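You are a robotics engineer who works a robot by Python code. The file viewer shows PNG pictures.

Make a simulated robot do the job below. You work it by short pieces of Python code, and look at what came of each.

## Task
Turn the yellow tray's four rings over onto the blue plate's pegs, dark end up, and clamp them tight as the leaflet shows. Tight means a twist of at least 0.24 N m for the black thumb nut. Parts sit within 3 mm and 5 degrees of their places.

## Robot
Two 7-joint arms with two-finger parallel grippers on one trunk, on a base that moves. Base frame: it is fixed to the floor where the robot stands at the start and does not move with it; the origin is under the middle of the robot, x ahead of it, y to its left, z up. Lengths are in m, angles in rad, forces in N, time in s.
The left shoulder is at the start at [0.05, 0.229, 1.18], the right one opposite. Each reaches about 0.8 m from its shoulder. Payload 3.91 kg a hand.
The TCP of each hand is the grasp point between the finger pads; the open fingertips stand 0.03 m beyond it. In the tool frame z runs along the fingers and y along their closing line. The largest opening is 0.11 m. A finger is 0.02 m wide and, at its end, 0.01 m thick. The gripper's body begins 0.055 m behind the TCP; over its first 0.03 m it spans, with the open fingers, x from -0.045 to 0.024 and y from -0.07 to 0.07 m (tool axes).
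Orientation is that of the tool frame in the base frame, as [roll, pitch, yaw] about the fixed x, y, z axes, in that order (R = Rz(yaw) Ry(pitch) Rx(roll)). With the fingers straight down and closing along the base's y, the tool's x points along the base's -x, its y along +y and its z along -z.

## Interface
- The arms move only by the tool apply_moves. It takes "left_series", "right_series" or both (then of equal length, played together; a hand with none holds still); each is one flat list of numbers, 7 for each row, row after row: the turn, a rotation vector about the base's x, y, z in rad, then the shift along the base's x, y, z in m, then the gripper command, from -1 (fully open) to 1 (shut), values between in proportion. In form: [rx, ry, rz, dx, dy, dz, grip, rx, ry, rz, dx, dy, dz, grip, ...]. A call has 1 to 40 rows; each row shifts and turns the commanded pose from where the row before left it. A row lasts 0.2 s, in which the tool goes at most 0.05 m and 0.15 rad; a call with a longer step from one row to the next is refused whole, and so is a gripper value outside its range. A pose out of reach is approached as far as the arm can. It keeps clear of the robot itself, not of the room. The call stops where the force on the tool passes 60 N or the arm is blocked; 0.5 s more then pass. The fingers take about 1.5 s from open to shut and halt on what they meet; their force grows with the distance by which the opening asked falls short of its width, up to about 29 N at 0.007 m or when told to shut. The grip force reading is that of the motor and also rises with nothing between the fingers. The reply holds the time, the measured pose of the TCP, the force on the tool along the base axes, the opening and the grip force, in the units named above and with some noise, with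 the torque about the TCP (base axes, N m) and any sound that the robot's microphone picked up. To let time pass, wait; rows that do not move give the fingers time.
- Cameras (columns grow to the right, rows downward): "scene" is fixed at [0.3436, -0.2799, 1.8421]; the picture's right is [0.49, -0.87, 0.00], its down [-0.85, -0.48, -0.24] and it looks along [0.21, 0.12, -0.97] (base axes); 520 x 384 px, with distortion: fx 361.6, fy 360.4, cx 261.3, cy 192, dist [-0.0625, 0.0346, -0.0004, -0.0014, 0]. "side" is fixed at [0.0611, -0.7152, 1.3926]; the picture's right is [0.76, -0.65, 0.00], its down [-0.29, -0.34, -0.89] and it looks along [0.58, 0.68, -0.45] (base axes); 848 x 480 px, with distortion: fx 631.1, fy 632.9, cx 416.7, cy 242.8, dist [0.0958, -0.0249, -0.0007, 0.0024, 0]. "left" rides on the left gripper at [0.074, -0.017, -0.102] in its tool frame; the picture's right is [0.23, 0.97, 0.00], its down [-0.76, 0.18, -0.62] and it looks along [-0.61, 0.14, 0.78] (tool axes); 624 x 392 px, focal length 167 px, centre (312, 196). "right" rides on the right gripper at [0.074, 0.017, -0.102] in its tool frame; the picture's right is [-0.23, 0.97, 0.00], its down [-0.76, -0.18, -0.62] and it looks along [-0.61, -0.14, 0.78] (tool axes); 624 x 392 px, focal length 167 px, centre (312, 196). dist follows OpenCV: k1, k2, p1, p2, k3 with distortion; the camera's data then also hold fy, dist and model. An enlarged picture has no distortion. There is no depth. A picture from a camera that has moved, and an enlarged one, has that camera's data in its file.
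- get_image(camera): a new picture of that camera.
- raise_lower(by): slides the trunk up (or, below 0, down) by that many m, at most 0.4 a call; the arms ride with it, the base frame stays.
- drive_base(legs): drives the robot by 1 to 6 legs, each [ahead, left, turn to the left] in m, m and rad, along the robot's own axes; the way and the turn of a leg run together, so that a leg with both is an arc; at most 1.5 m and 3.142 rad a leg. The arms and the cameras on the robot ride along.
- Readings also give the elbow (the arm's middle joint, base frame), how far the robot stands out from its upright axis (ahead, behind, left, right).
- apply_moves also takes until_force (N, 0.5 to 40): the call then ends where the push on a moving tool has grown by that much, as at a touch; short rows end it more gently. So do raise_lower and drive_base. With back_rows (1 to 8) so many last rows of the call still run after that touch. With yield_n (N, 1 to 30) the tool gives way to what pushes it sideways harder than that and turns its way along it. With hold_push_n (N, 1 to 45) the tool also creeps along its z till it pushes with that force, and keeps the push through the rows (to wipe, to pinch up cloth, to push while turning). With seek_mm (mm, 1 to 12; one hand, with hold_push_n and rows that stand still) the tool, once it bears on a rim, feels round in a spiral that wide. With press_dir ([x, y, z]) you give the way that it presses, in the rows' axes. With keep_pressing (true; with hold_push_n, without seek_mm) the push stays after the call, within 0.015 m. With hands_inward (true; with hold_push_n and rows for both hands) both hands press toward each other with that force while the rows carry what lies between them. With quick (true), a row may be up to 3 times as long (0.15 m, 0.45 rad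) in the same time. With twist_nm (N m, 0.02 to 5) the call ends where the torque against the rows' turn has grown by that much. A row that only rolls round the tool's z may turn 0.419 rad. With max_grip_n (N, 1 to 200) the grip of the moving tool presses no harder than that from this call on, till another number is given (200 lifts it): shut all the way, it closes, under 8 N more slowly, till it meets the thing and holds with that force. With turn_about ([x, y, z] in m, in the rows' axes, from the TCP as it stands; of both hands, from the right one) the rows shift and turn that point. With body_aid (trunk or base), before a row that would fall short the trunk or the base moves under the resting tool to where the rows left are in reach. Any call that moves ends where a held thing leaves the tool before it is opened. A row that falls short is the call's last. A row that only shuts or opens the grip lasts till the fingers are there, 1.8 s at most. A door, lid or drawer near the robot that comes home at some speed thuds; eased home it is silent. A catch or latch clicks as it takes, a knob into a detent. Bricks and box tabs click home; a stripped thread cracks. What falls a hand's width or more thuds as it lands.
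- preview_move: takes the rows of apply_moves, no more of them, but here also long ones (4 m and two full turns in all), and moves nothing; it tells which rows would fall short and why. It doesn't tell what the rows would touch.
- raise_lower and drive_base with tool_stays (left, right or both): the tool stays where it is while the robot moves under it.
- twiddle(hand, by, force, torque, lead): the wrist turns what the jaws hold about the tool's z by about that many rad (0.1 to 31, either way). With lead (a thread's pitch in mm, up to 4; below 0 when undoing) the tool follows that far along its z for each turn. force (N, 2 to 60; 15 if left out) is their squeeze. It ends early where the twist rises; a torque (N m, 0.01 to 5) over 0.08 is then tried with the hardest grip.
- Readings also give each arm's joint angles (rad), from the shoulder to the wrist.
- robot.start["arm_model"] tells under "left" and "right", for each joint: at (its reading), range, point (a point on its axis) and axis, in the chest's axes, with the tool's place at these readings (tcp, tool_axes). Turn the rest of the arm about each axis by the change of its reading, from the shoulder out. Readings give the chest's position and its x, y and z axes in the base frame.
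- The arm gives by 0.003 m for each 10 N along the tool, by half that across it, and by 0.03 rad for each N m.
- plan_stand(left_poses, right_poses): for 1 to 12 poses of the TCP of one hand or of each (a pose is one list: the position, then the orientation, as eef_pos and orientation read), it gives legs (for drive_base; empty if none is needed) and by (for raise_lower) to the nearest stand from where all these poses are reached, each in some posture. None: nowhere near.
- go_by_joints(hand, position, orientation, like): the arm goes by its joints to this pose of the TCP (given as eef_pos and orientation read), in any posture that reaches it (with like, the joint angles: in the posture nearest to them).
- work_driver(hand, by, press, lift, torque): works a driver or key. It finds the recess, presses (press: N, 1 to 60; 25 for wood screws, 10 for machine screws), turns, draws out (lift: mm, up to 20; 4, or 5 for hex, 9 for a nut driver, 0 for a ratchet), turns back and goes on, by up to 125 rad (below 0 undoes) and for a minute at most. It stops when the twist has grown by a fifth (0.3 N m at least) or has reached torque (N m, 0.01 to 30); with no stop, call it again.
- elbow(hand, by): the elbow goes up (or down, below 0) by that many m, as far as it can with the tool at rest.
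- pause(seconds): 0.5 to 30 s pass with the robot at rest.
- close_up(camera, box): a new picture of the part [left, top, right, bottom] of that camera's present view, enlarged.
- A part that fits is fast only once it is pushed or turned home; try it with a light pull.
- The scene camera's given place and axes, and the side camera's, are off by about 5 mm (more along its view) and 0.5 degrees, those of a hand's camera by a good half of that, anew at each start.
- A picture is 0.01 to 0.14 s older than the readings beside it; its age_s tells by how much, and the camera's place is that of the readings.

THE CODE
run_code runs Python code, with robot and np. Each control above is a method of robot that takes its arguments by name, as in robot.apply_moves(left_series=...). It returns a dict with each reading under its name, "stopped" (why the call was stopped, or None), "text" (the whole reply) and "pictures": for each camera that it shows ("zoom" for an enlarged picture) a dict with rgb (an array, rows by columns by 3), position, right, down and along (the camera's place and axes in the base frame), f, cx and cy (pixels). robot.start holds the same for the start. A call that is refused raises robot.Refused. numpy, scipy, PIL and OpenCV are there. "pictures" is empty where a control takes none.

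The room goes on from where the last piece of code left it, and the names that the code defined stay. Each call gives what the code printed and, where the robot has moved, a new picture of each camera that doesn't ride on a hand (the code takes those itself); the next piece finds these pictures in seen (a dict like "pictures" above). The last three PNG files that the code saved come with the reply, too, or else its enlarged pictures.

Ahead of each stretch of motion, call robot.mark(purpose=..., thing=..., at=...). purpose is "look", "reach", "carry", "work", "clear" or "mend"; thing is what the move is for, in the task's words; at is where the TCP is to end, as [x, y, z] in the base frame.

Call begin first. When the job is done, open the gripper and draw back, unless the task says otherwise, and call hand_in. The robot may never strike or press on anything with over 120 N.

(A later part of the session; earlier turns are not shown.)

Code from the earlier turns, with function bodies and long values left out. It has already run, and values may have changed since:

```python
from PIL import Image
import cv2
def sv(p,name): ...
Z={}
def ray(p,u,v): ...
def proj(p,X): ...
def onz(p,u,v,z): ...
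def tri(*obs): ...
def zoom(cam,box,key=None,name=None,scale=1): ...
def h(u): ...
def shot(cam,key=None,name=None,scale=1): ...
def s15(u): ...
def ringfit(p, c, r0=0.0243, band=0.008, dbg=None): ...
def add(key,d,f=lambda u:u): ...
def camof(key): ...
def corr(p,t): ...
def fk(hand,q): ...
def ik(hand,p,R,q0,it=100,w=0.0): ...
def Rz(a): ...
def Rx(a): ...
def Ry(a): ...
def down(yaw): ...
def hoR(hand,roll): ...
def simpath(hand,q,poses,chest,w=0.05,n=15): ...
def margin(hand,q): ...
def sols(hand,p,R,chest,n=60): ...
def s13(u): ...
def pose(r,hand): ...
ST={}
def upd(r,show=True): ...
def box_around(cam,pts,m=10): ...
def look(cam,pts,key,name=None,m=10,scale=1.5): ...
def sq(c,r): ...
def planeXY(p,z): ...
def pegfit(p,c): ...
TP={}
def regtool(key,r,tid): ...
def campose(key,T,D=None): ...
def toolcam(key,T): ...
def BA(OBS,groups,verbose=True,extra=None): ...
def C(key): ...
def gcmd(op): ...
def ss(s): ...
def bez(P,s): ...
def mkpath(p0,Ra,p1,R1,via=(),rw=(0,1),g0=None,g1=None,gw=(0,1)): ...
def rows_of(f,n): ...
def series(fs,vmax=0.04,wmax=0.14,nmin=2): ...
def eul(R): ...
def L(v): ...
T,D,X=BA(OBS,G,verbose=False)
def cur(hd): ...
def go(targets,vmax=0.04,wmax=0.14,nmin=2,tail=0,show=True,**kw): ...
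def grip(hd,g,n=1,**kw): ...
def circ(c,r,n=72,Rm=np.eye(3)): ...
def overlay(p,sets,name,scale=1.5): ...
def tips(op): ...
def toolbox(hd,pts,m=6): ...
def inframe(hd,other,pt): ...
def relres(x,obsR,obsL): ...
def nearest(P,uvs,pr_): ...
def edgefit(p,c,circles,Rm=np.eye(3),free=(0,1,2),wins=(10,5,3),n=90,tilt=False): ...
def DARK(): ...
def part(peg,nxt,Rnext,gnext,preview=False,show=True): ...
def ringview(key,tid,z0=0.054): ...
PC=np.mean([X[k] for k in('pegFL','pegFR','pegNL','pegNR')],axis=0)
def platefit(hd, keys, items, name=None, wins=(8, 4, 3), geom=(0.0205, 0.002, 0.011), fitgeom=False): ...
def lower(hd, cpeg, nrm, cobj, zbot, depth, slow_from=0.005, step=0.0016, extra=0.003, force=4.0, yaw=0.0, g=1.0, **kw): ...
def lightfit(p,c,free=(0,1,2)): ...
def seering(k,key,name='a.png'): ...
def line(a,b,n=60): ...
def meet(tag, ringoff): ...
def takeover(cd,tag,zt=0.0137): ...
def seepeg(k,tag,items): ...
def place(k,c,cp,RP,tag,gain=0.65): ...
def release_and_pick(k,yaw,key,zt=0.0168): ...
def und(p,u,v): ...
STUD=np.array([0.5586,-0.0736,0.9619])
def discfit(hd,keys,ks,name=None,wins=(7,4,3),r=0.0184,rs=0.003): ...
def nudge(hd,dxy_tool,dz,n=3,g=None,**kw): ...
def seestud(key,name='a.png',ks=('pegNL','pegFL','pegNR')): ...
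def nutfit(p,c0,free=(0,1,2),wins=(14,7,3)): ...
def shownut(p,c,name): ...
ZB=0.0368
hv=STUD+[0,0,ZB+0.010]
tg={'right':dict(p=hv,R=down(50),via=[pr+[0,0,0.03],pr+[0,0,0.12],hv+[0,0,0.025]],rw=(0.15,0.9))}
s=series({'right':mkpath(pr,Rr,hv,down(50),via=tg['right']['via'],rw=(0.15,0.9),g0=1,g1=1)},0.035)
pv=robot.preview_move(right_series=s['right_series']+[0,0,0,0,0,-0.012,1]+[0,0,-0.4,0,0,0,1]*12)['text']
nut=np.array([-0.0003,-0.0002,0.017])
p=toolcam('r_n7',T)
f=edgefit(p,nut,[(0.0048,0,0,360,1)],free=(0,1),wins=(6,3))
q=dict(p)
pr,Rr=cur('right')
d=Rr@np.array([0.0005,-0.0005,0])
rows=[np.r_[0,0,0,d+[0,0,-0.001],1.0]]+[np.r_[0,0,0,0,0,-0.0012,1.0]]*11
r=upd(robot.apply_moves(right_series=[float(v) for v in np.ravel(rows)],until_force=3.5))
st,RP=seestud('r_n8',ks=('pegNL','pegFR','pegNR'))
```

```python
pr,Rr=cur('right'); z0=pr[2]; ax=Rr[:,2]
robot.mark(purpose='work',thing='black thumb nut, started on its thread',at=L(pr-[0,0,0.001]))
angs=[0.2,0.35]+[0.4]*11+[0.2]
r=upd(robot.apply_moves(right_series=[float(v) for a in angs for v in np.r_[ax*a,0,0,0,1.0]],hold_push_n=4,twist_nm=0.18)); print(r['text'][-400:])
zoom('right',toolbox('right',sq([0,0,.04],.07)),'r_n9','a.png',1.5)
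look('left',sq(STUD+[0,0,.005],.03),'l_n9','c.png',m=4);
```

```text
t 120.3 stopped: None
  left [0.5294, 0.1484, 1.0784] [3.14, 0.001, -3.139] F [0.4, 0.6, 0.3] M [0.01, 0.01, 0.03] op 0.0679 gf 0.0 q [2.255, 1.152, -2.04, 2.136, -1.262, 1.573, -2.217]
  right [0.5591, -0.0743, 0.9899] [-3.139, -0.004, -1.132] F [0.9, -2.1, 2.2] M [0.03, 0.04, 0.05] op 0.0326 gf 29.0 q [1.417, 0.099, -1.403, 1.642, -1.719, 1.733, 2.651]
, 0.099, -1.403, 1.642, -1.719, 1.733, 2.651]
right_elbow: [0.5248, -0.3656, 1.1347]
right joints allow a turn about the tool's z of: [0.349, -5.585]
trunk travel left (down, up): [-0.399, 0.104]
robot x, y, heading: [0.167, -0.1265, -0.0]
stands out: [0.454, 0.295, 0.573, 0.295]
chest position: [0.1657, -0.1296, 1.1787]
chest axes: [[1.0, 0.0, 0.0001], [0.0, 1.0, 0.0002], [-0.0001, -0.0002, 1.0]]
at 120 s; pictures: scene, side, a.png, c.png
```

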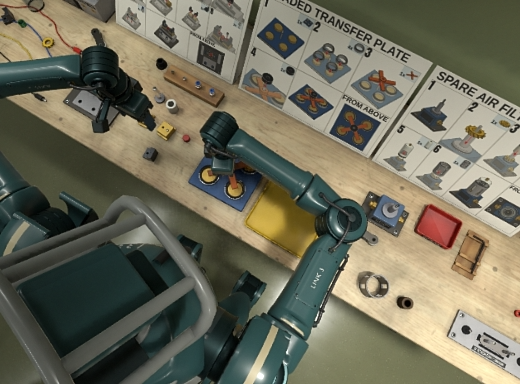

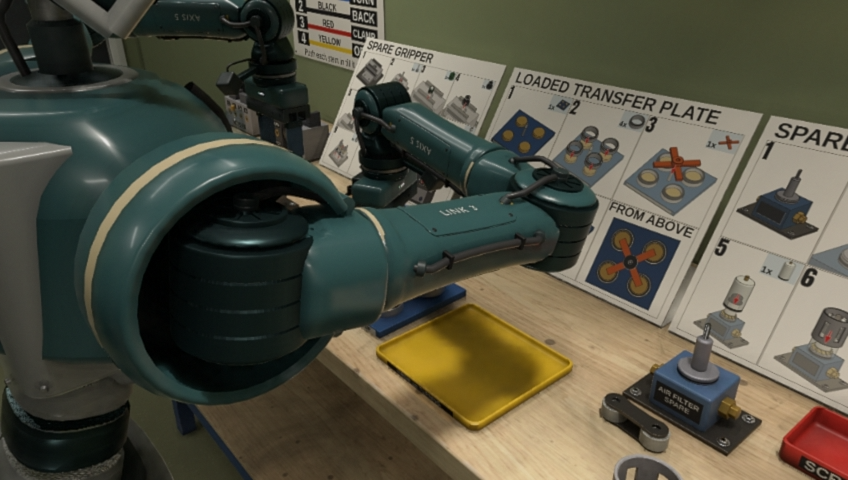

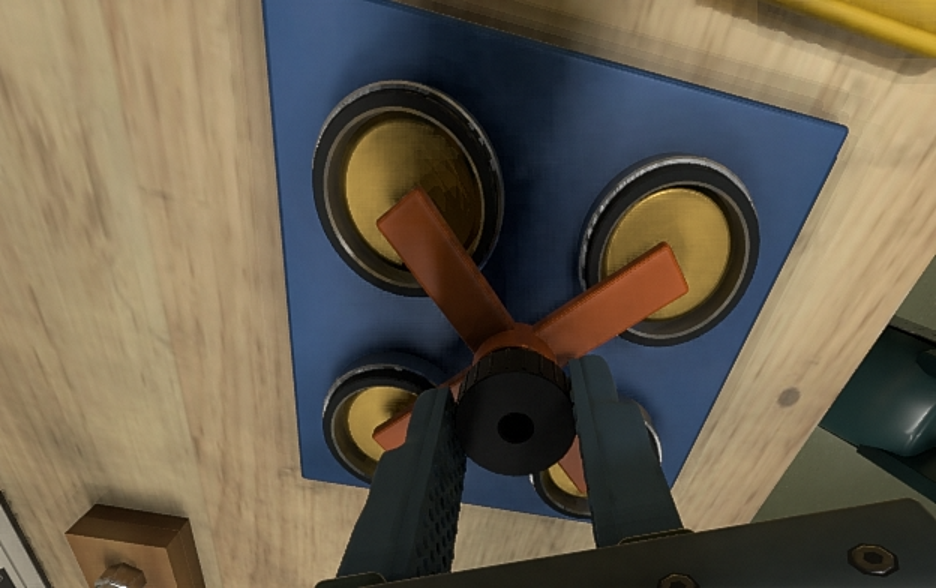

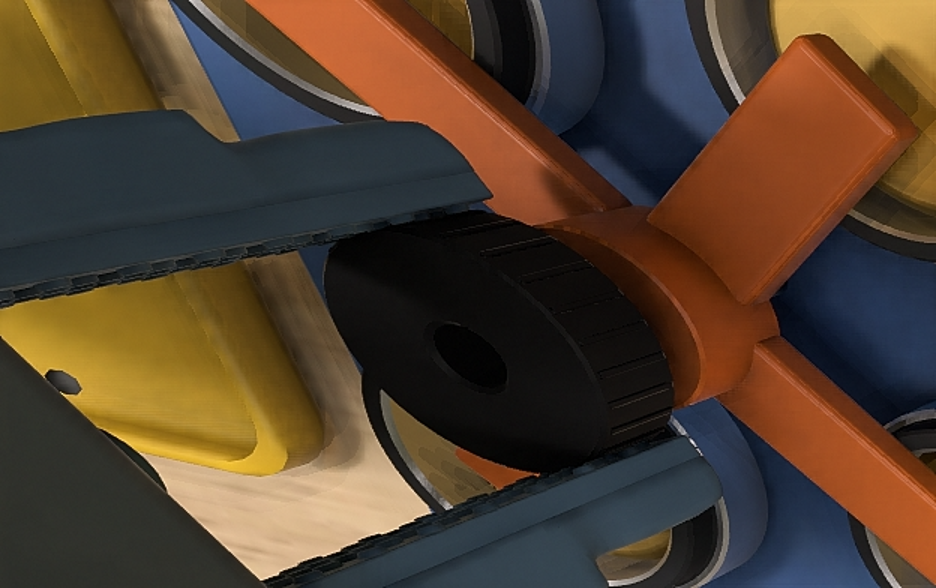

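```python
pr,Rr=cur('right')
robot.mark(purpose='work',thing='black thumb nut, run down onto the cross',at=L(pr-[0,0,0.006]))
r=upd(robot.twiddle(hand='right',by=31,force=15,lead=1.25)); print(r['text'][-700:])
zoom('right',toolbox('right',sq([0,0,.04],.07)),'r_n10','a.png',1.5)
look('left',sq(STUD+[0,0,.005],.03),'l_n10','c.png',m=4);
```

```text
t 178.4 stopped: None
  left [0.5294, 0.1485, 1.0783] [3.14, 0.001, -3.139] F [0.7, 0.4, -0.8] M [0.0, 0.01, 0.01] op 0.0679 gf 0.1 q [2.255, 1.152, -2.04, 2.136, -1.262, 1.573, -2.217]
  right [0.5595, -0.073, 0.9868] [3.131, -0.002, -1.139] F [0.6, 0.0, -0.2] M [-0.01, -0.02, -0.01] op 0.0513 gf 0.1 q [1.494, 0.106, -1.496, 1.63, -1.634, 1.648, 2.658]
 1.152, -2.04, 2.136, -1.262, 1.573, -2.217]
left_elbow: [0.3294, 0.3787, 1.2584]
right_eef_pos: [0.5595, -0.073, 0.9868]
right_orientation: [3.131, -0.002, -1.139]
right_contact_force: [0.6, 0.0, -0.2]
right_mean force: [0.05, 0.07, 0.01]
right_moment: [-0.01, -0.02, -0.01]
right_opening: 0.0513
right_grip_force: 0.1
right_joint angles: [1.494, 0.106, -1.496, 1.63, -1.634, 1.648, 2.658]
right_elbow: [0.5285, -0.3699, 1.1554]
trunk travel left (down, up): [-0.399, 0.104]
robot x, y, heading: [0.167, -0.1265, -0.0]
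stands out: [0.455, 0.295, 0.573, 0.295]
chest position: [0.1658, -0.1294, 1.1788]
chest axes: [[1.0, 0.0, 0.0], [0.0, 1.0, 0.0], [0.0, 0.0, 1.0]]
fingers rolled: 15.708
strokes: 6
at 178 s; pictures: scene, side, a.png, c.png
```

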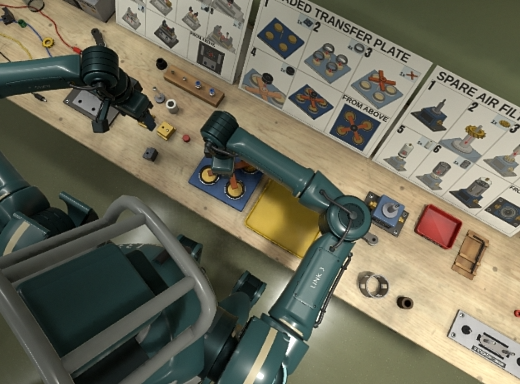

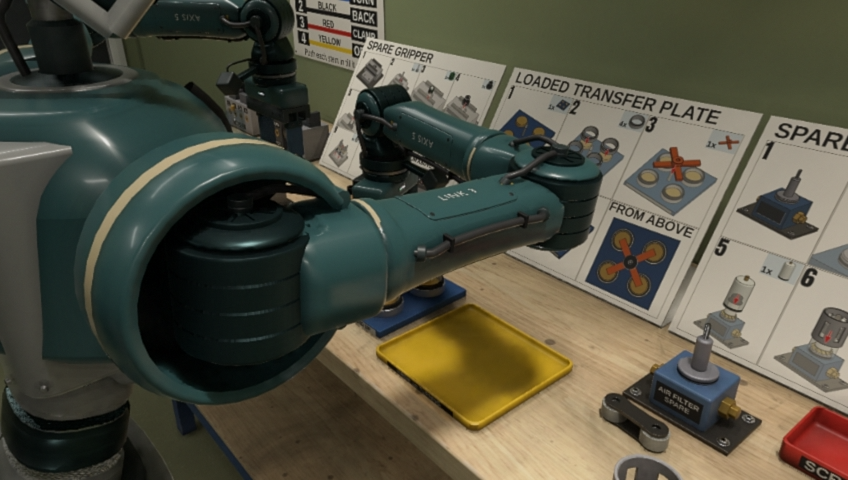

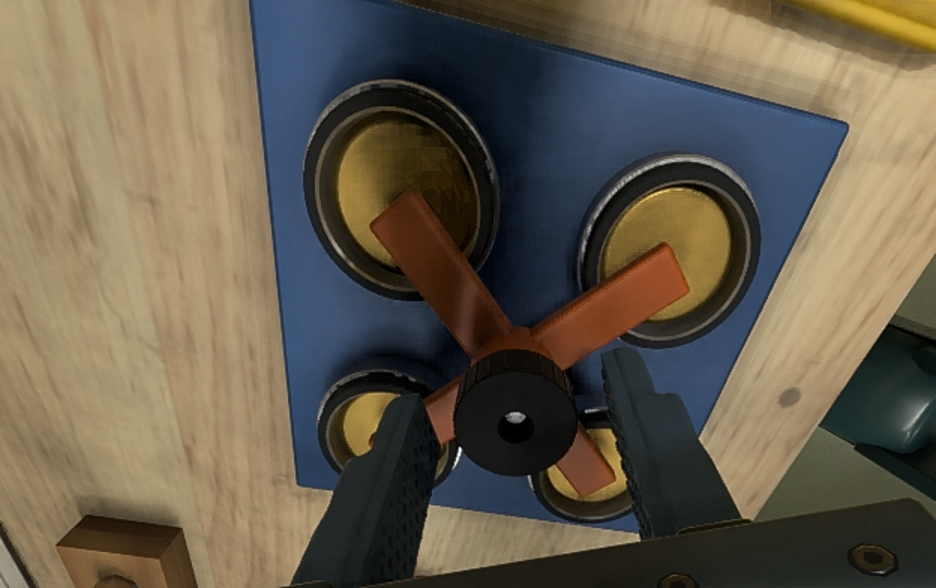

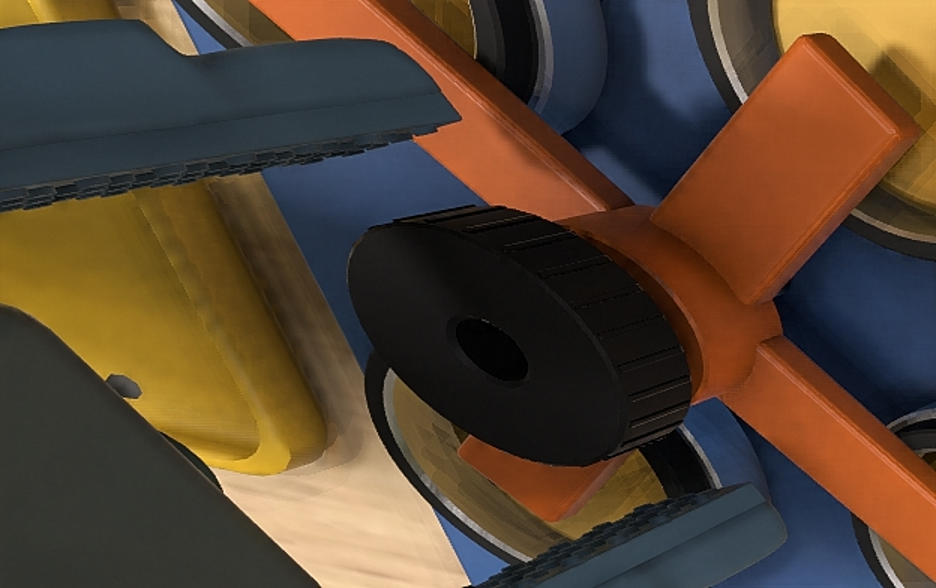

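```python
pr,Rr=cur('right')
robot.mark(purpose='work',thing='black thumb nut, run down onto the cross',at=L(pr-[0,0,0.003]))
r=upd(robot.twiddle(hand='right',by=20,force=15,lead=1.25)); print(r['text'][-420:])
zoom('right',toolbox('right',sq([0,0,.04],.07)),'r_n11','a.png',1.5)
look('left',sq(STUD+[0,0,.005],.03),'l_n11','c.png',m=4);
```

```text
t 219.2 stopped: it turns too hard, or the strokes slip, at about 0.37 N m
  left [0.5294, 0.1485, 1.0783] [3.14, 0.001, -3.139] F [1.3, 0.0, -0.9] M [0.0, -0.02, -0.02] op 0.0679 gf 0.1 q [2.255, 1.152, -2.04, 2.136, -1.262, 1.573, -2.217]
  right [0.559, -0.0734, 0.9843] [-3.133, -0.002, 2.48] F [0.6, -0.1, 0.3] M [-0.03, 0.02, -0.02] op 0.0507 gf 0.0 q [1.539, 0.108, -1.55, 1.63, -1.595, 1.597, -0.958]
, 0.108, -1.55, 1.63, -1.595, 1.597, -0.958]
right_elbow: [0.5258, -0.3712, 1.1708]
trunk travel left (down, up): [-0.399, 0.104]
robot x, y, heading: [0.167, -0.1265, -0.0]
stands out: [0.447, 0.295, 0.573, 0.295]
chest position: [0.1658, -0.1294, 1.1788]
chest axes: [[1.0, 0.0, 0.0], [0.0, 1.0, 0.0], [0.0, 0.0, 1.0]]
fingers rolled: 4.747
strokes: 5
stopped: it turns too hard, or the strokes slip, at about 0.37 N m
at 219 s; pictures: scene, side, a.png, c.png
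```

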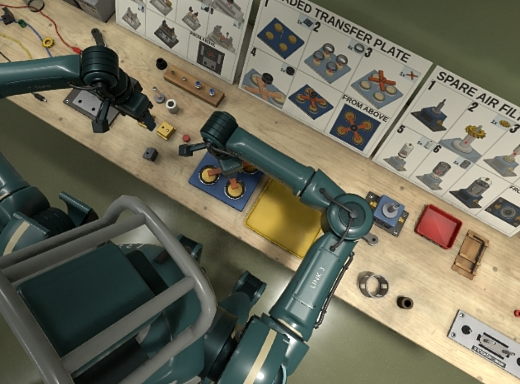

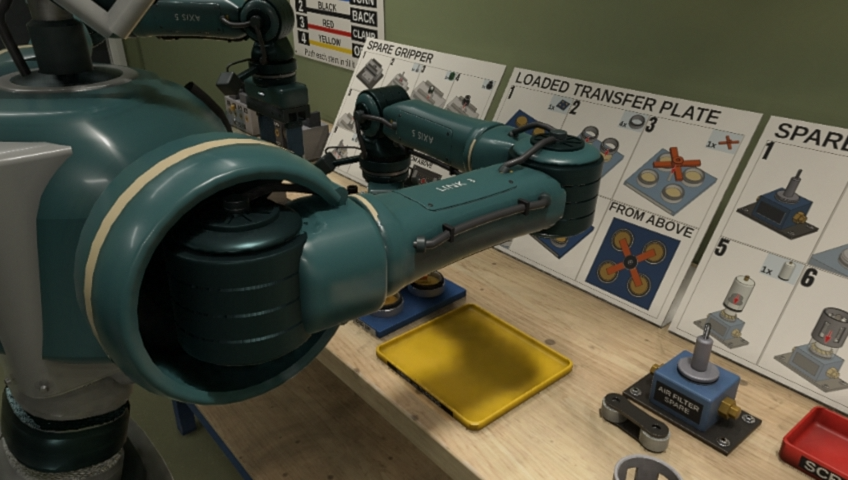

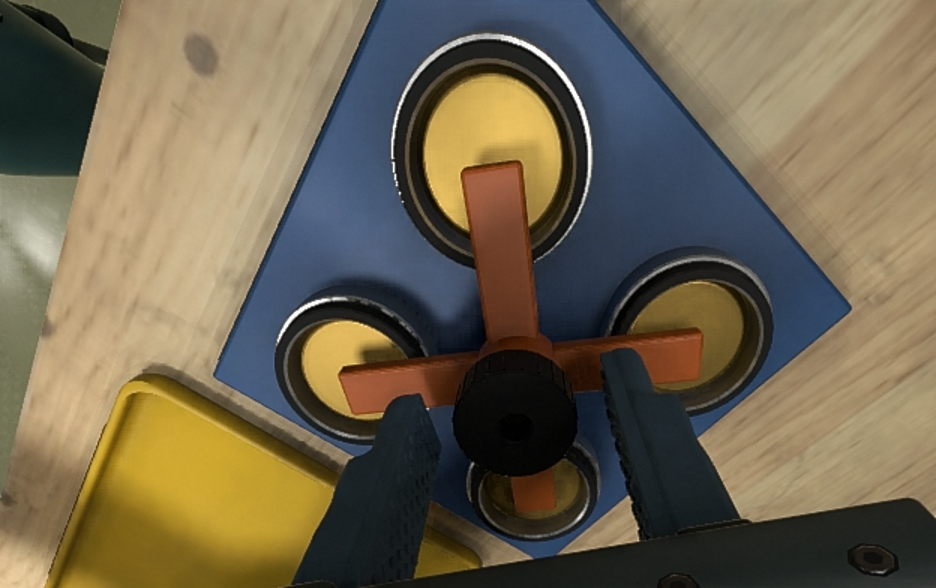

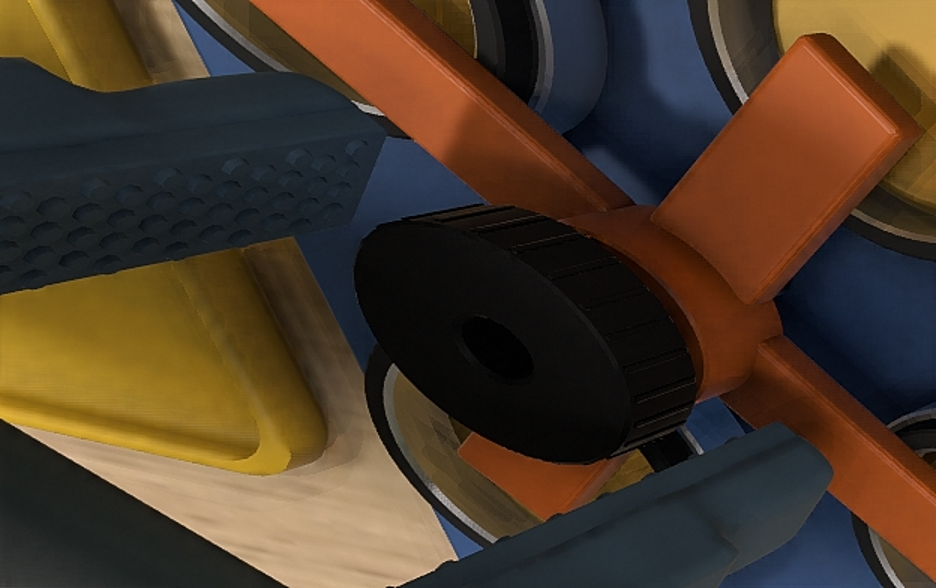

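```python
print([k for k in r.keys()]); print([l for l in r['text'].split('\n') if not l.startswith(('left_','right_'))])
regtool('l_n11',ST,'n11'); regtool('r_n11',ST,'n11')
for k in('l_n10','l_n9','l_n8'): TP[k]=TP['l_n11']
TP['l_stud']=TP['l_n11']; TP['l_n4']=TP['l_n11']
def onaxis(p,u,v,axy):
    o,d=ray(p,u,v); t=((axy-o[:2])@d[:2])/(d[:2]@d[:2]); return o+t*d
pS=C('l_stud')
axy=STUD[:2]
print('stud top',onaxis(pS,s15(335),s15(405),axy),'hub hole',onaxis(pS,s15(551),s15(352),axy))
for k,uv in(('l_n9',(469,356)),('l_n10',(488,349)),('l_n11',(495,346))): print(k,onaxis(C(k),s15(uv[0]),s15(uv[1]),axy))
# nut height when it stood on the bench, from the side camera, with the scene camera's axis
pN=C('sd_nut'); print('nut top on bench',onaxis(pN,428,193,X['nut'][:2]),X['nut'],'bench',X['kC'],X['kB'])
im=(255*(np.asarray(Z['sd_nut']['rgb'])/255.)**0.5).astype(np.uint8)[130:340,300:560]
Image.fromarray(im).resize((1040,840),Image.BICUBIC).save('a.png')
p=look('left',sq(STUD+[0,0,-.008],.018),'l_n12',None,m=3)
Image.fromarray((255*(np.asarray(p['rgb'])/255.)**0.5).astype(np.uint8)).resize((1248,784),Image.BICUBIC).save('b.png')
zoom('side',[350,240,450,320],'sd_end','c.png');
```

```text
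['stopped', 'text', 'time_s', 'left_eef_pos', 'left_orientation', 'left_contact_force', 'left_mean force', 'left_moment', 'left_opening', 'left_grip_force', 'left_joint angles', 'left_elbow', 'right_eef_pos', 'right_orientation', 'right_contact_force', 'right_mean force', 'right_moment', 'right_opening', 'right_grip_force', 'right_joint angles', 'right_elbow', 'trunk travel left (down, up)', 'robot x, y, heading', 'stands out', 'chest position', 'chest axes', 'fingers rolled', 'strokes', 'pictures']
['time_s: 219.2', 'trunk travel left (down, up): [-0.399, 0.104]', 'robot x, y, heading: [0.167, -0.1265, -0.0]', 'stands out: [0.447, 0.295, 0.573, 0.295]', 'chest position: [0.1658, -0.1294, 1.1788]', 'chest axes: [[1.0, 0.0, 0.0], [0.0, 1.0, 0.0], [0.0, 0.0, 1.0]]', 'fingers rolled: 4.747', 'strokes: 5', 'stopped: it turns too hard, or the strokes slip, at about 0.37 N m']
stud top [ 0.5595 -0.0732  0.9639] hub hole [ 0.5599 -0.073   0.9509]
l_n9 [ 0.5594 -0.0732  0.9741]
l_n10 [ 0.5592 -0.0733  0.9713]
l_n11 [ 0.5591 -0.0734  0.97  ]
nut top on bench [ 0.7304 -0.1296  0.9189] [ 0.7307 -0.1298  0.9188] bench [ 0.6757 -0.1539  0.8994] [ 0.6454 -0.3063  0.8995]
at 219 s; pictures: a.png, b.png, c.png
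```

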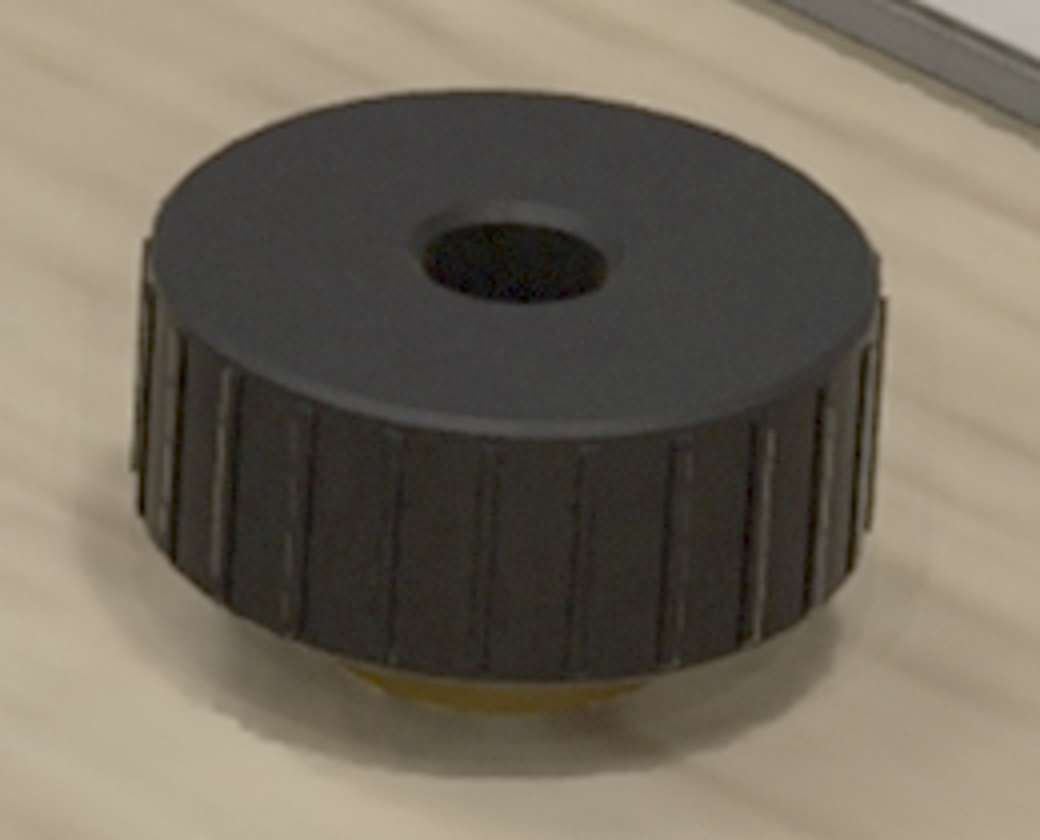

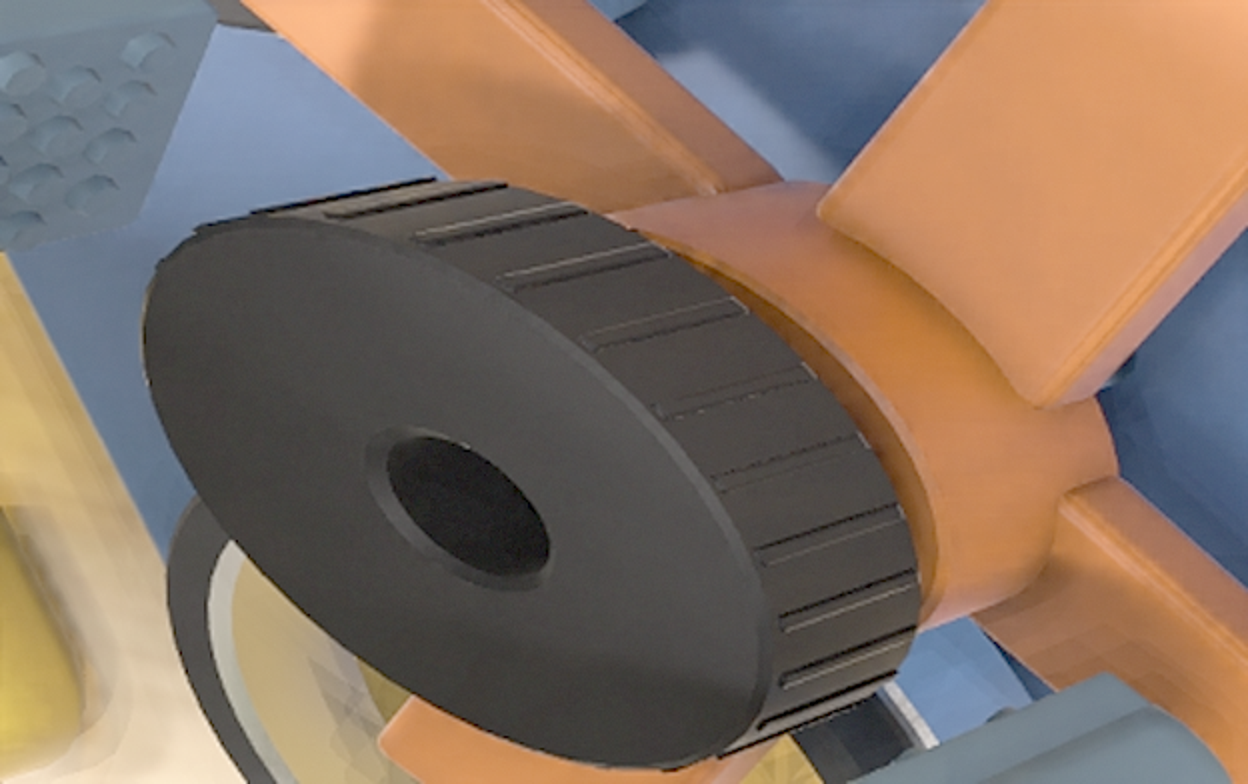

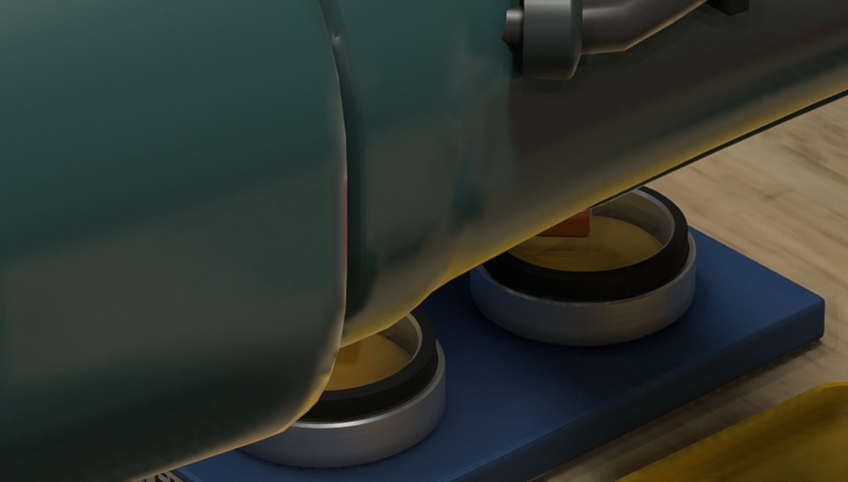

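```python
pr,Rr=cur('right'); ax=Rr[:,2]; y0=ST['right_orientation'][2]
robot.mark(purpose='work',thing='black thumb nut, final tightening',at=L(pr))
grip('right',1.0,max_grip_n=21)
r=upd(robot.apply_moves(right_series=[float(v) for a in [0.008]*30 for v in np.r_[ax*a,0,0,0,1.0]],twist_nm=0.34))
print([l for l in r['text'].split('\n') if not l.startswith(('left_',))]); print('turned',y0-ST['right_orientation'][2])
look('left',sq(STUD+[0,0,.005],.03),'l_n13','c.png',m=4);
```

```text
t 220.2 stopped: None
  left [0.5294, 0.1485, 1.0783] [3.14, 0.001, -3.139] F [-0.4, 0.4, -0.8] M [-0.01, -0.02, 0.02] op 0.0679 gf 0.0 q [2.255, 1.152, -2.04, 2.136, -1.262, 1.573, -2.217]
  right [0.5589, -0.0734, 0.9843] [-3.132, -0.002, 2.477] F [1.0, -0.9, -0.8] M [-0.08, 0.02, 0.02] op 0.0329 gf 18.7 q [1.539, 0.108, -1.55, 1.63, -1.593, 1.597, -0.956]
t 229.6 stopped: None
  left [0.5293, 0.1487, 1.0783] [3.14, 0.001, -3.139] F [0.4, -0.4, -0.1] M [0.02, -0.03, 0.01] op 0.0679 gf 0.1 q [2.255, 1.152, -2.04, 2.136, -1.262, 1.573, -2.217]
  right [0.5589, -0.0734, 0.9841] [-3.134, -0.005, 2.251] F [-0.3, 1.8, -0.5] M [0.14, -0.13, 0.27] op 0.0329 gf 19.2 q [1.536, 0.112, -1.546, 1.632, -1.595, 1.595, -0.731]
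['time_s: 229.6', 'right_eef_pos: [0.5589, -0.0734, 0.9841]', 'right_orientation: [-3.134, -0.005, 2.251]', 'right_contact_force: [-0.3, 1.8, -0.5]', 'right_moment: [0.14, -0.13, 0.27]', 'right_opening: 0.0329', 'right_grip_force: 19.2', 'right_joint angles: [1.536, 0.112, -1.546, 1.632, -1.595, 1.595, -0.731]', 'right_elbow: [0.526, -0.3717, 1.1664]', "right joints allow a turn about the tool's z of: [3.84, -2.269]", 'trunk travel left (down, up): [-0.399, 0.104]', 'robot x, y, heading: [0.167, -0.1265, -0.0]', 'stands out: [0.453, 0.295, 0.573, 0.295]', 'chest position: [0.1657, -0.1292, 1.1787]', 'chest axes: [[1.0, 0.0, 0.0001], [0.0, 1.0, -0.0002], [-0.0001, 0.0002, 1.0]]']
turned 0.2290000000000001
at 230 s; pictures: scene, side, c.png
```

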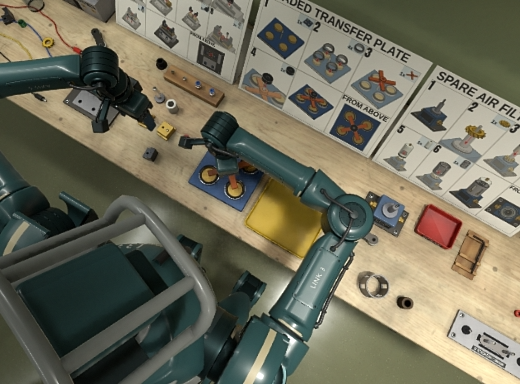

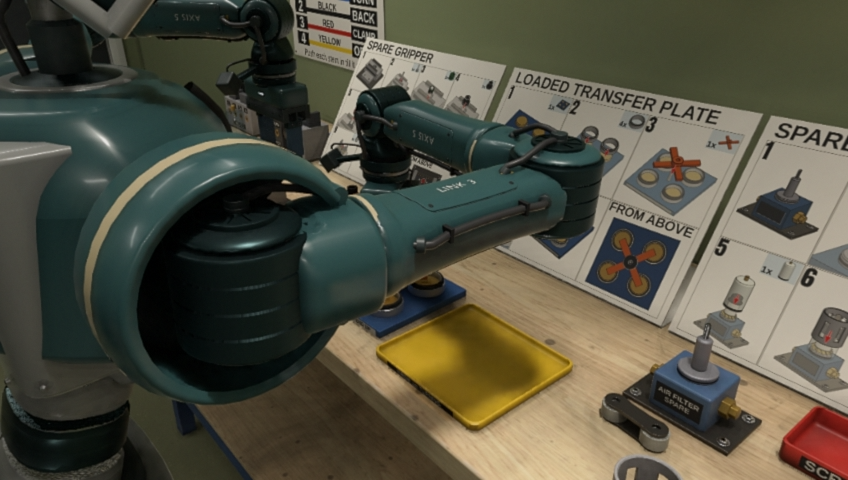

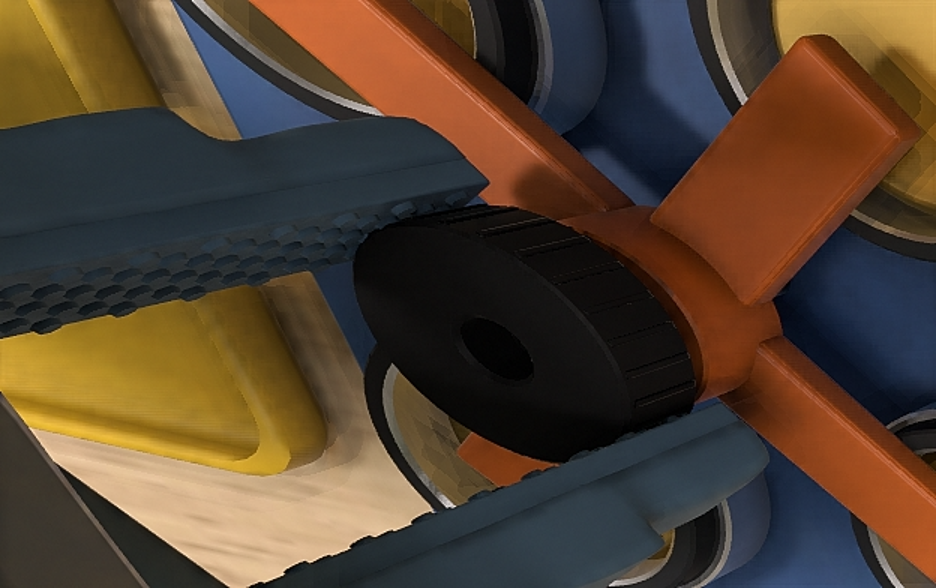

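```python
p=look('left',sq(STUD+[0,0,-.008],.018),'l_n14',None,m=3)
print({k:p[k] for k in('f','cx','cy')},{k:Z['l_n12'][k] for k in('f','cx','cy')})
Image.fromarray((255*(np.asarray(p['rgb'])/255.)**0.5).astype(np.uint8)).resize((1248,784),Image.BICUBIC).save('b.png')
TP['l_n12']=TP['l_n11']; TP['l_n14']=TP['l_n11']; TP['l_n13']=TP['l_n11']
def unroll(key,c=np.array([0.5591,-0.0734,0.970]),r=0.0167):
    p=C(key); a=np.radians(np.arange(30,170,0.1)); zs=np.linspace(-0.002,-0.012,60)
    P=np.stack([c[0]+r*np.cos(a)[None]+0*zs[:,None],c[1]+r*np.sin(a)[None]+0*zs[:,None],c[2]+zs[:,None]+0*a[None]],-1)
    uv=proj(p,P.reshape(-1,3)).reshape(60,-1,2).astype(np.float32)
    return cv2.remap(np.asarray(p['rgb']).astype(np.uint8),uv[...,0],uv[...,1],cv2.INTER_LINEAR)
U=np.concatenate([unroll(k) for k in('l_n12','l_n14','l_n11','l_n13')],0).astype(float)
Image.fromarray(np.clip(255*(U/70)**0.7,0,255).astype(np.uint8)).resize((1400,480)).save('a.png')
zoom('right',toolbox('right',sq([0,0,.02],.025)),'r_n14'); q=Z['r_n14']
Image.fromarray((255*(np.asarray(q['rgb'])/255.)**0.5).astype(np.uint8)).resize((936,588),Image.BICUBIC).save('c.png')
```

```text
{'f': 1489.7, 'cx': 1929.0, 'cy': 953.3} {'f': 1489.7, 'cx': 1929.0, 'cy': 953.3}
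at 230 s; pictures: b.png, a.png, c.png
```

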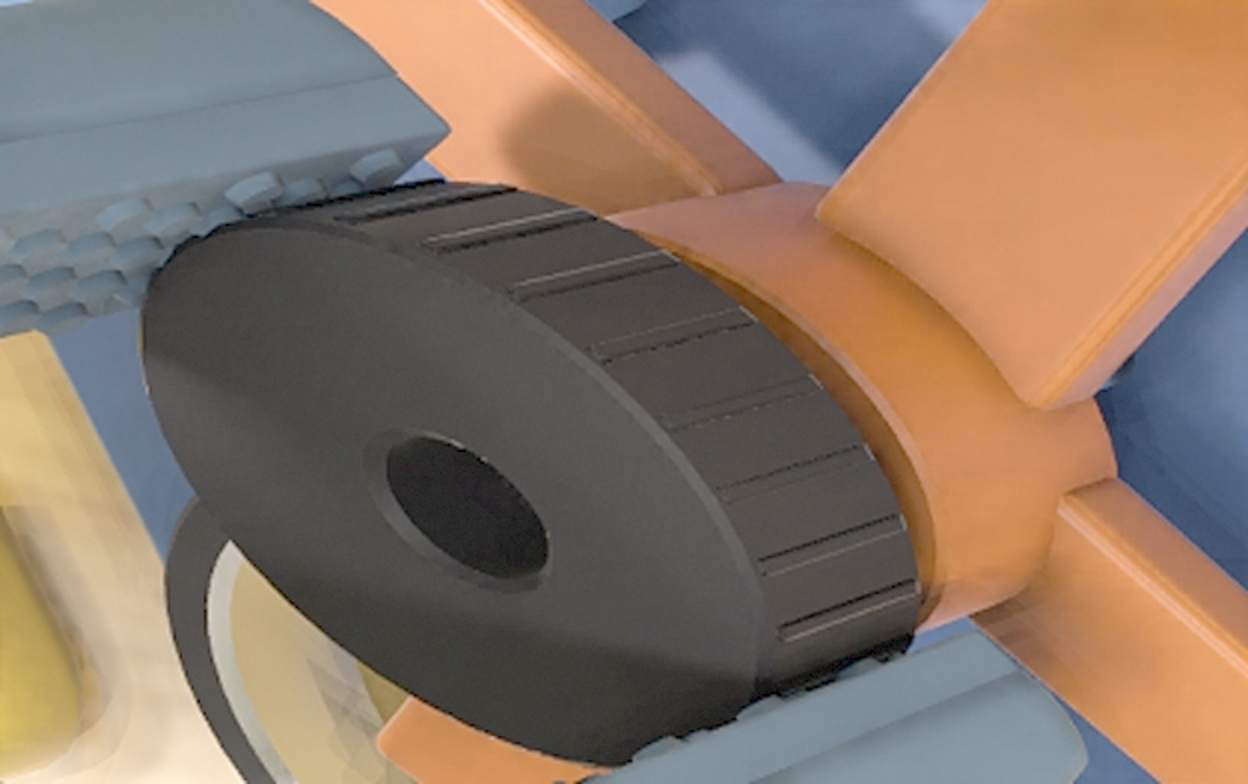

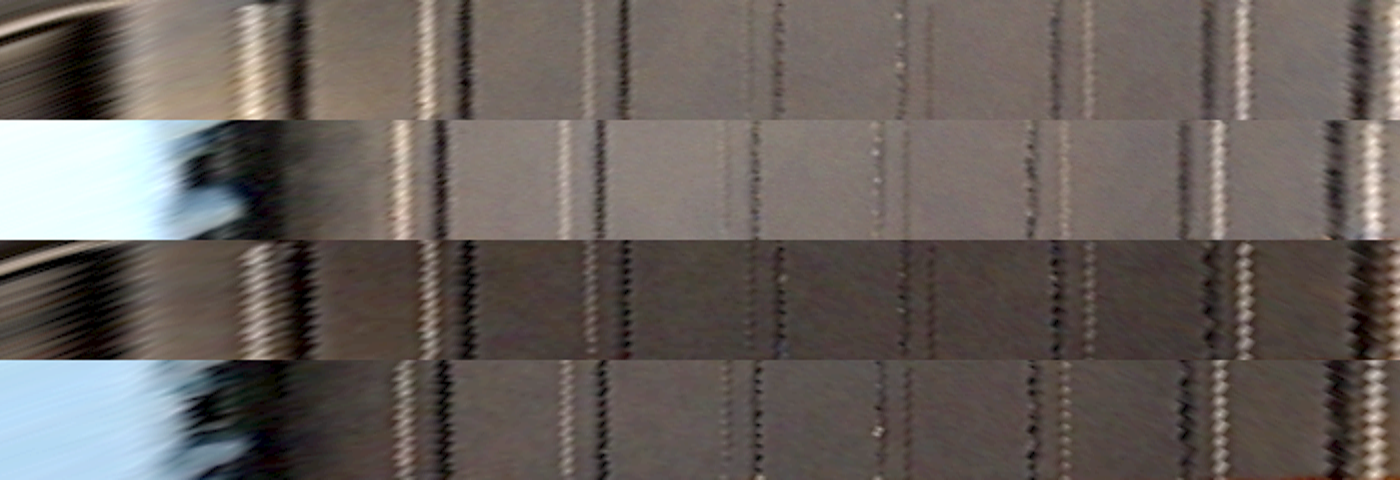

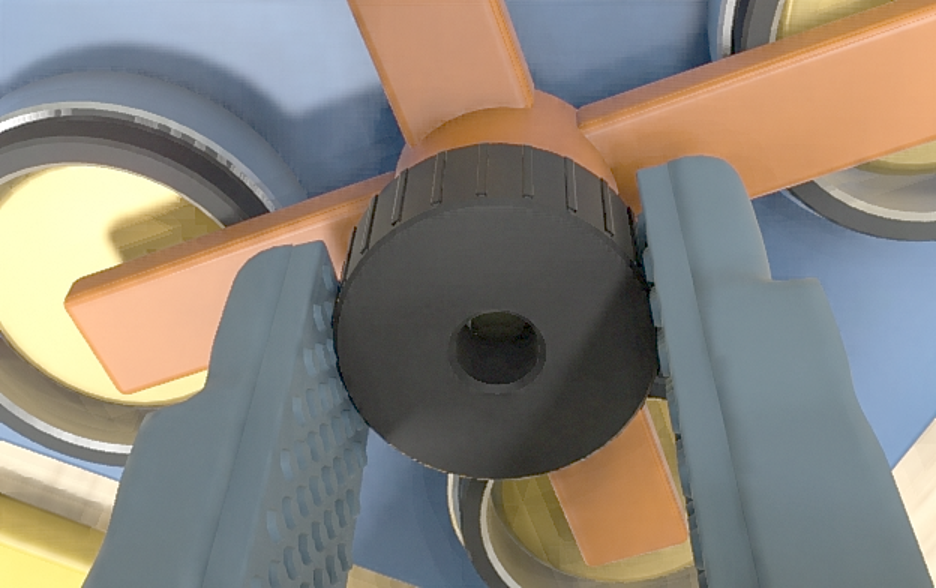

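```python
robot.mark(purpose='work',thing='black thumb nut, final tightening',at=L(cur('right')[0]))
grip('right',1.0,max_grip_n=200)
m0=ST['right_moment'][2]; y0=ST['right_orientation'][2]; ax=cur('right')[1][:,2]
r=upd(robot.apply_moves(right_series=[float(v) for a in [0.02]*12 for v in np.r_[ax*a,0,0,0,1.0]],twist_nm=round(float(max(0.08,0.39-m0)),2)))
print([l for l in r['text'].split('\n') if not l.startswith(('left_',))]); print('m0',m0,'turned',y0-ST['right_orientation'][2])
p=look('left',sq(STUD+[0,0,-.008],.018),'l_n15',None,m=3); TP['l_n15']=TP['l_n11']
U=np.concatenate([unroll(k) for k in('l_n12','l_n14','l_n15')],0).astype(float)
Image.fromarray(np.clip(255*(U/70)**0.7,0,255).astype(np.uint8)).resize((1400,360)).save('a.png')
Image.fromarray((255*(np.asarray(p['rgb'])/255.)**0.5).astype(np.uint8)).resize((1248,784),Image.BICUBIC).save('b.png')
```

```text
t 230.1 stopped: None
  left [0.5293, 0.1488, 1.0783] [3.14, 0.001, -3.139] F [0.6, -0.3, -0.3] M [0.01, 0.03, 0.0] op 0.0679 gf 0.0 q [2.255, 1.152, -2.04, 2.136, -1.262, 1.573, -2.217]
  right [0.5589, -0.0734, 0.9841] [-3.134, -0.004, 2.249] F [-1.6, 2.5, 0.1] M [0.03, -0.01, 0.26] op 0.0329 gf 28.0 q [1.536, 0.112, -1.546, 1.634, -1.595, 1.595, -0.726]
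t 233.9 stopped: stopped in row 9 (right hand): the torque grew by the amount asked; the commanded pose is now the measured one
  left [0.5294, 0.1486, 1.0783] [3.14, 0.001, -3.139] F [-0.4, -0.2, -0.2] M [0.02, 0.01, -0.01] op 0.0679 gf 0.0 q [2.255, 1.152, -2.04, 2.136, -1.262, 1.573, -2.217]
  right [0.5587, -0.0732, 0.9841] [-3.136, -0.003, 2.098] F [-1.7, 0.3, 0.0] M [0.0, -0.07, -0.16] op 0.0329 gf 28.4 q [1.536, 0.112, -1.546, 1.635, -1.597, 1.595, -0.574]
['time_s: 233.9', 'right_eef_pos: [0.5587, -0.0732, 0.9841]', 'right_orientation: [-3.136, -0.003, 2.098]', 'right_contact_force: [-1.7, 0.3, 0.0]', 'right_moment: [0.0, -0.07, -0.16]', 'right_opening: 0.0329', 'right_grip_force: 28.4', 'right_joint angles: [1.536, 0.112, -1.546, 1.635, -1.597, 1.595, -0.574]', 'right_elbow: [0.5278, -0.3722, 1.168]', "right joints allow a turn about the tool's z of: [3.665, -2.269]", 'trunk travel left (down, up): [-0.399, 0.104]', 'robot x, y, heading: [0.167, -0.1265, -0.0]', 'stands out: [0.454, 0.295, 0.573, 0.295]', 'chest position: [0.1658, -0.1294, 1.1788]', 'chest axes: [[1.0, -0.0001, 0.0001], [0.0001, 1.0, 0.0], [-0.0001, 0.0, 1.0]]', 'stopped in row 9 (right hand): the torque grew by the amount asked; the commanded pose is now the measured one']
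m0 0.26 turned 0.15100000000000025
at 234 s; pictures: scene, side, a.png, b.png
```

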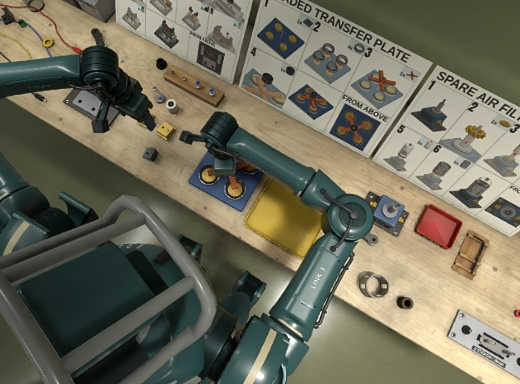

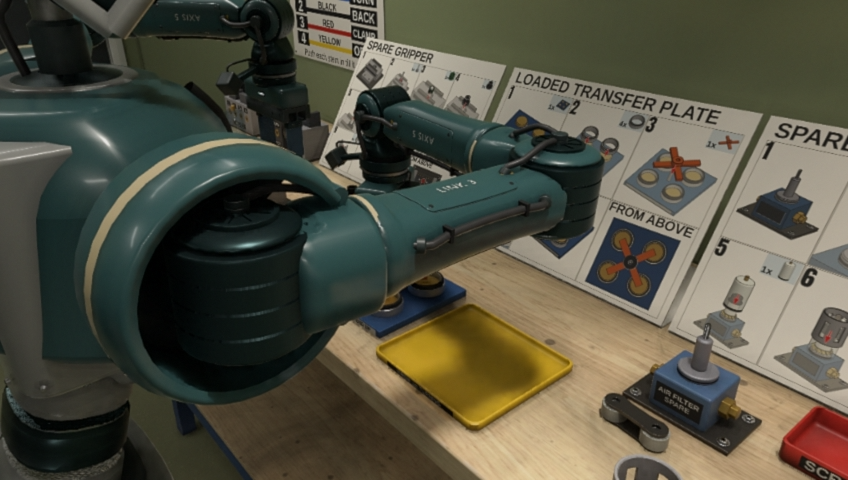

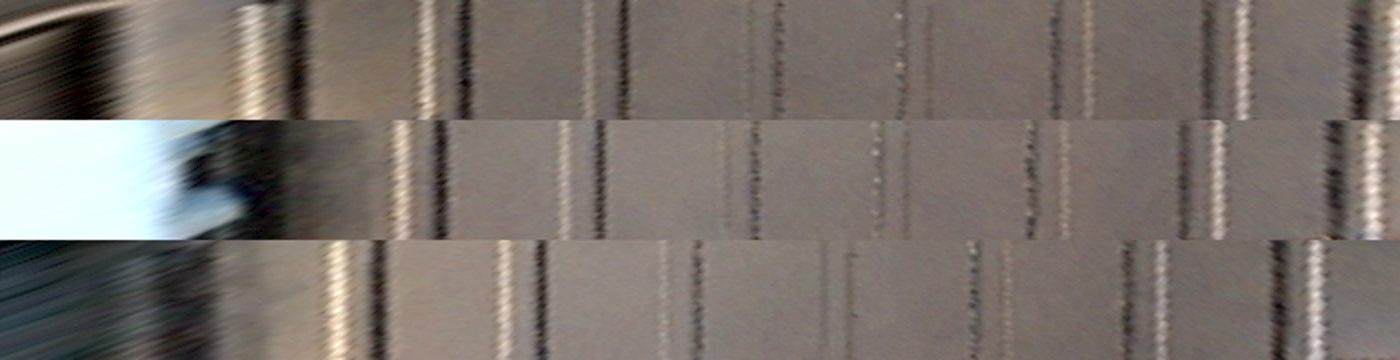

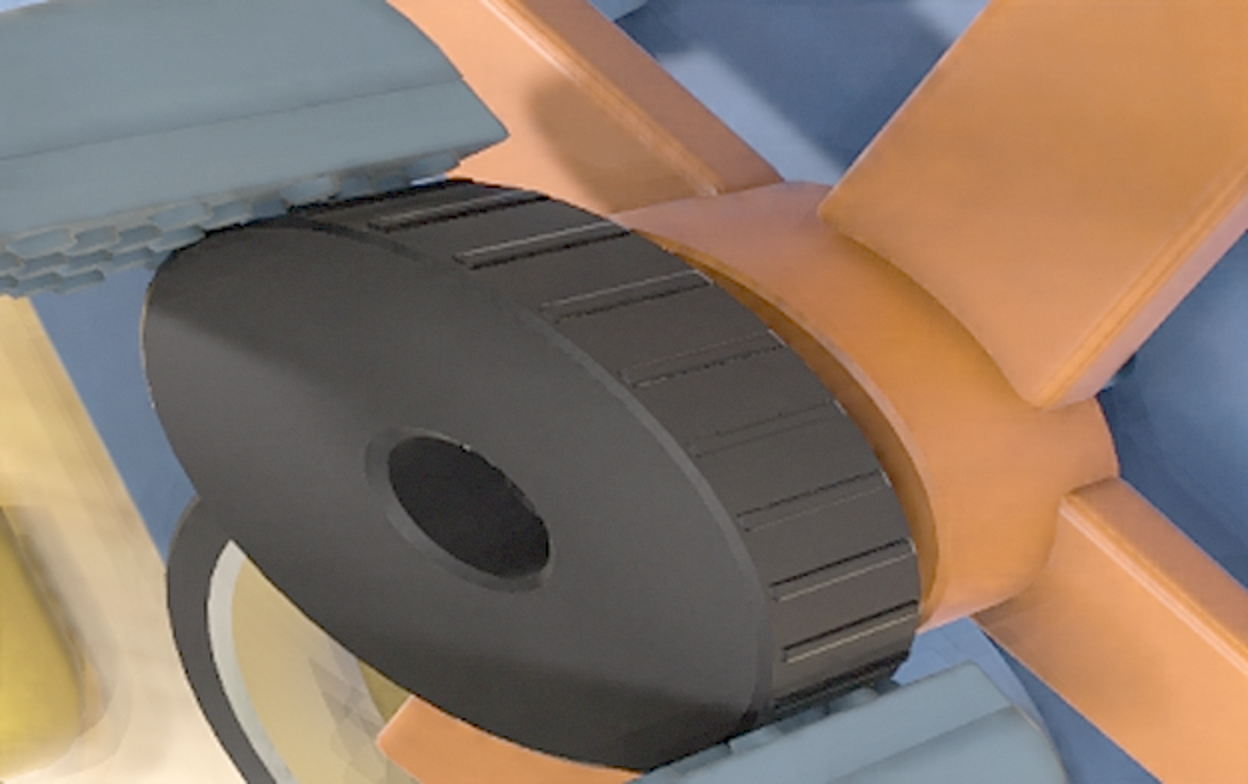

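```python
END=np.array([0.50,-0.33,1.14])
robot.mark(purpose='clear',thing='black thumb nut and blue plate',at=L(END))
grip('right',gcmd(0.055))
pr,Rr=cur('right')
r=go({'right':dict(p=END,R=down(-30),via=[pr+[0,0,0.06],pr+[0,0,0.15]],rw=(0.3,1),g=-1.0,gw=(0.3,0.8))})
zoom('scene',[180,128,285,215],'sc_fin','a.png',2)
zoom('side',[305,225,475,345],'sd_fin','b.png')
p=look('left',sq(STUD+[0,0,-.008],.018),'l_n16',None,m=3); TP['l_n16']=TP['l_n11']
U=np.concatenate([unroll(k) for k in('l_n15','l_n16')],0).astype(float)
A=Image.fromarray(np.clip(255*(U/70)**0.7,0,255).astype(np.uint8)).resize((1248,200))
p=look('left',sq(PC,.085),'l_fin',None,m=3); B=Image.fromarray(np.asarray(p['rgb']).astype(np.uint8)).resize((1248,784),Image.BICUBIC)
W_=Image.new('RGB',(1248,984)); W_.paste(B,(0,0)); W_.paste(A,(0,784)); W_.save('c.png')
```

```text
t 234.7 stopped: None
  left [0.5294, 0.1485, 1.0783] [3.14, -0.001, -3.139] F [-0.1, -0.2, -0.1] M [0.02, 0.01, 0.01] op 0.0679 gf 0.2 q [2.255, 1.152, -2.04, 2.136, -1.262, 1.573, -2.217]
  right [0.5587, -0.0732, 0.9841] [-3.137, -0.005, 2.107] F [0.4, -1.0, -0.4] M [-0.02, -0.03, 0.0] op 0.0549 gf 0.0 q [1.536, 0.112, -1.546, 1.634, -1.597, 1.595, -0.583]
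t 238.2 stopped: None
  left [0.5293, 0.1485, 1.0782] [3.14, -0.001, -3.139] F [-0.1, 0.6, 0.4] M [-0.02, -0.01, -0.02] op 0.0679 gf 0.1 q [2.25, 1.152, -2.044, 2.14, -1.267, 1.567, -2.215]
  right [0.4988, -0.3299, 1.1406] [3.141, 0.004, 2.618] F [-0.9, -0.4, 0.2] M [0.0, 0.0, 0.0] op 0.1098 gf 0.0 q [1.871, 0.956, -1.358, 2.173, -1.161, 1.84, -1.326]
at 238 s; pictures: scene, side, a.png, b.png, c.png
```

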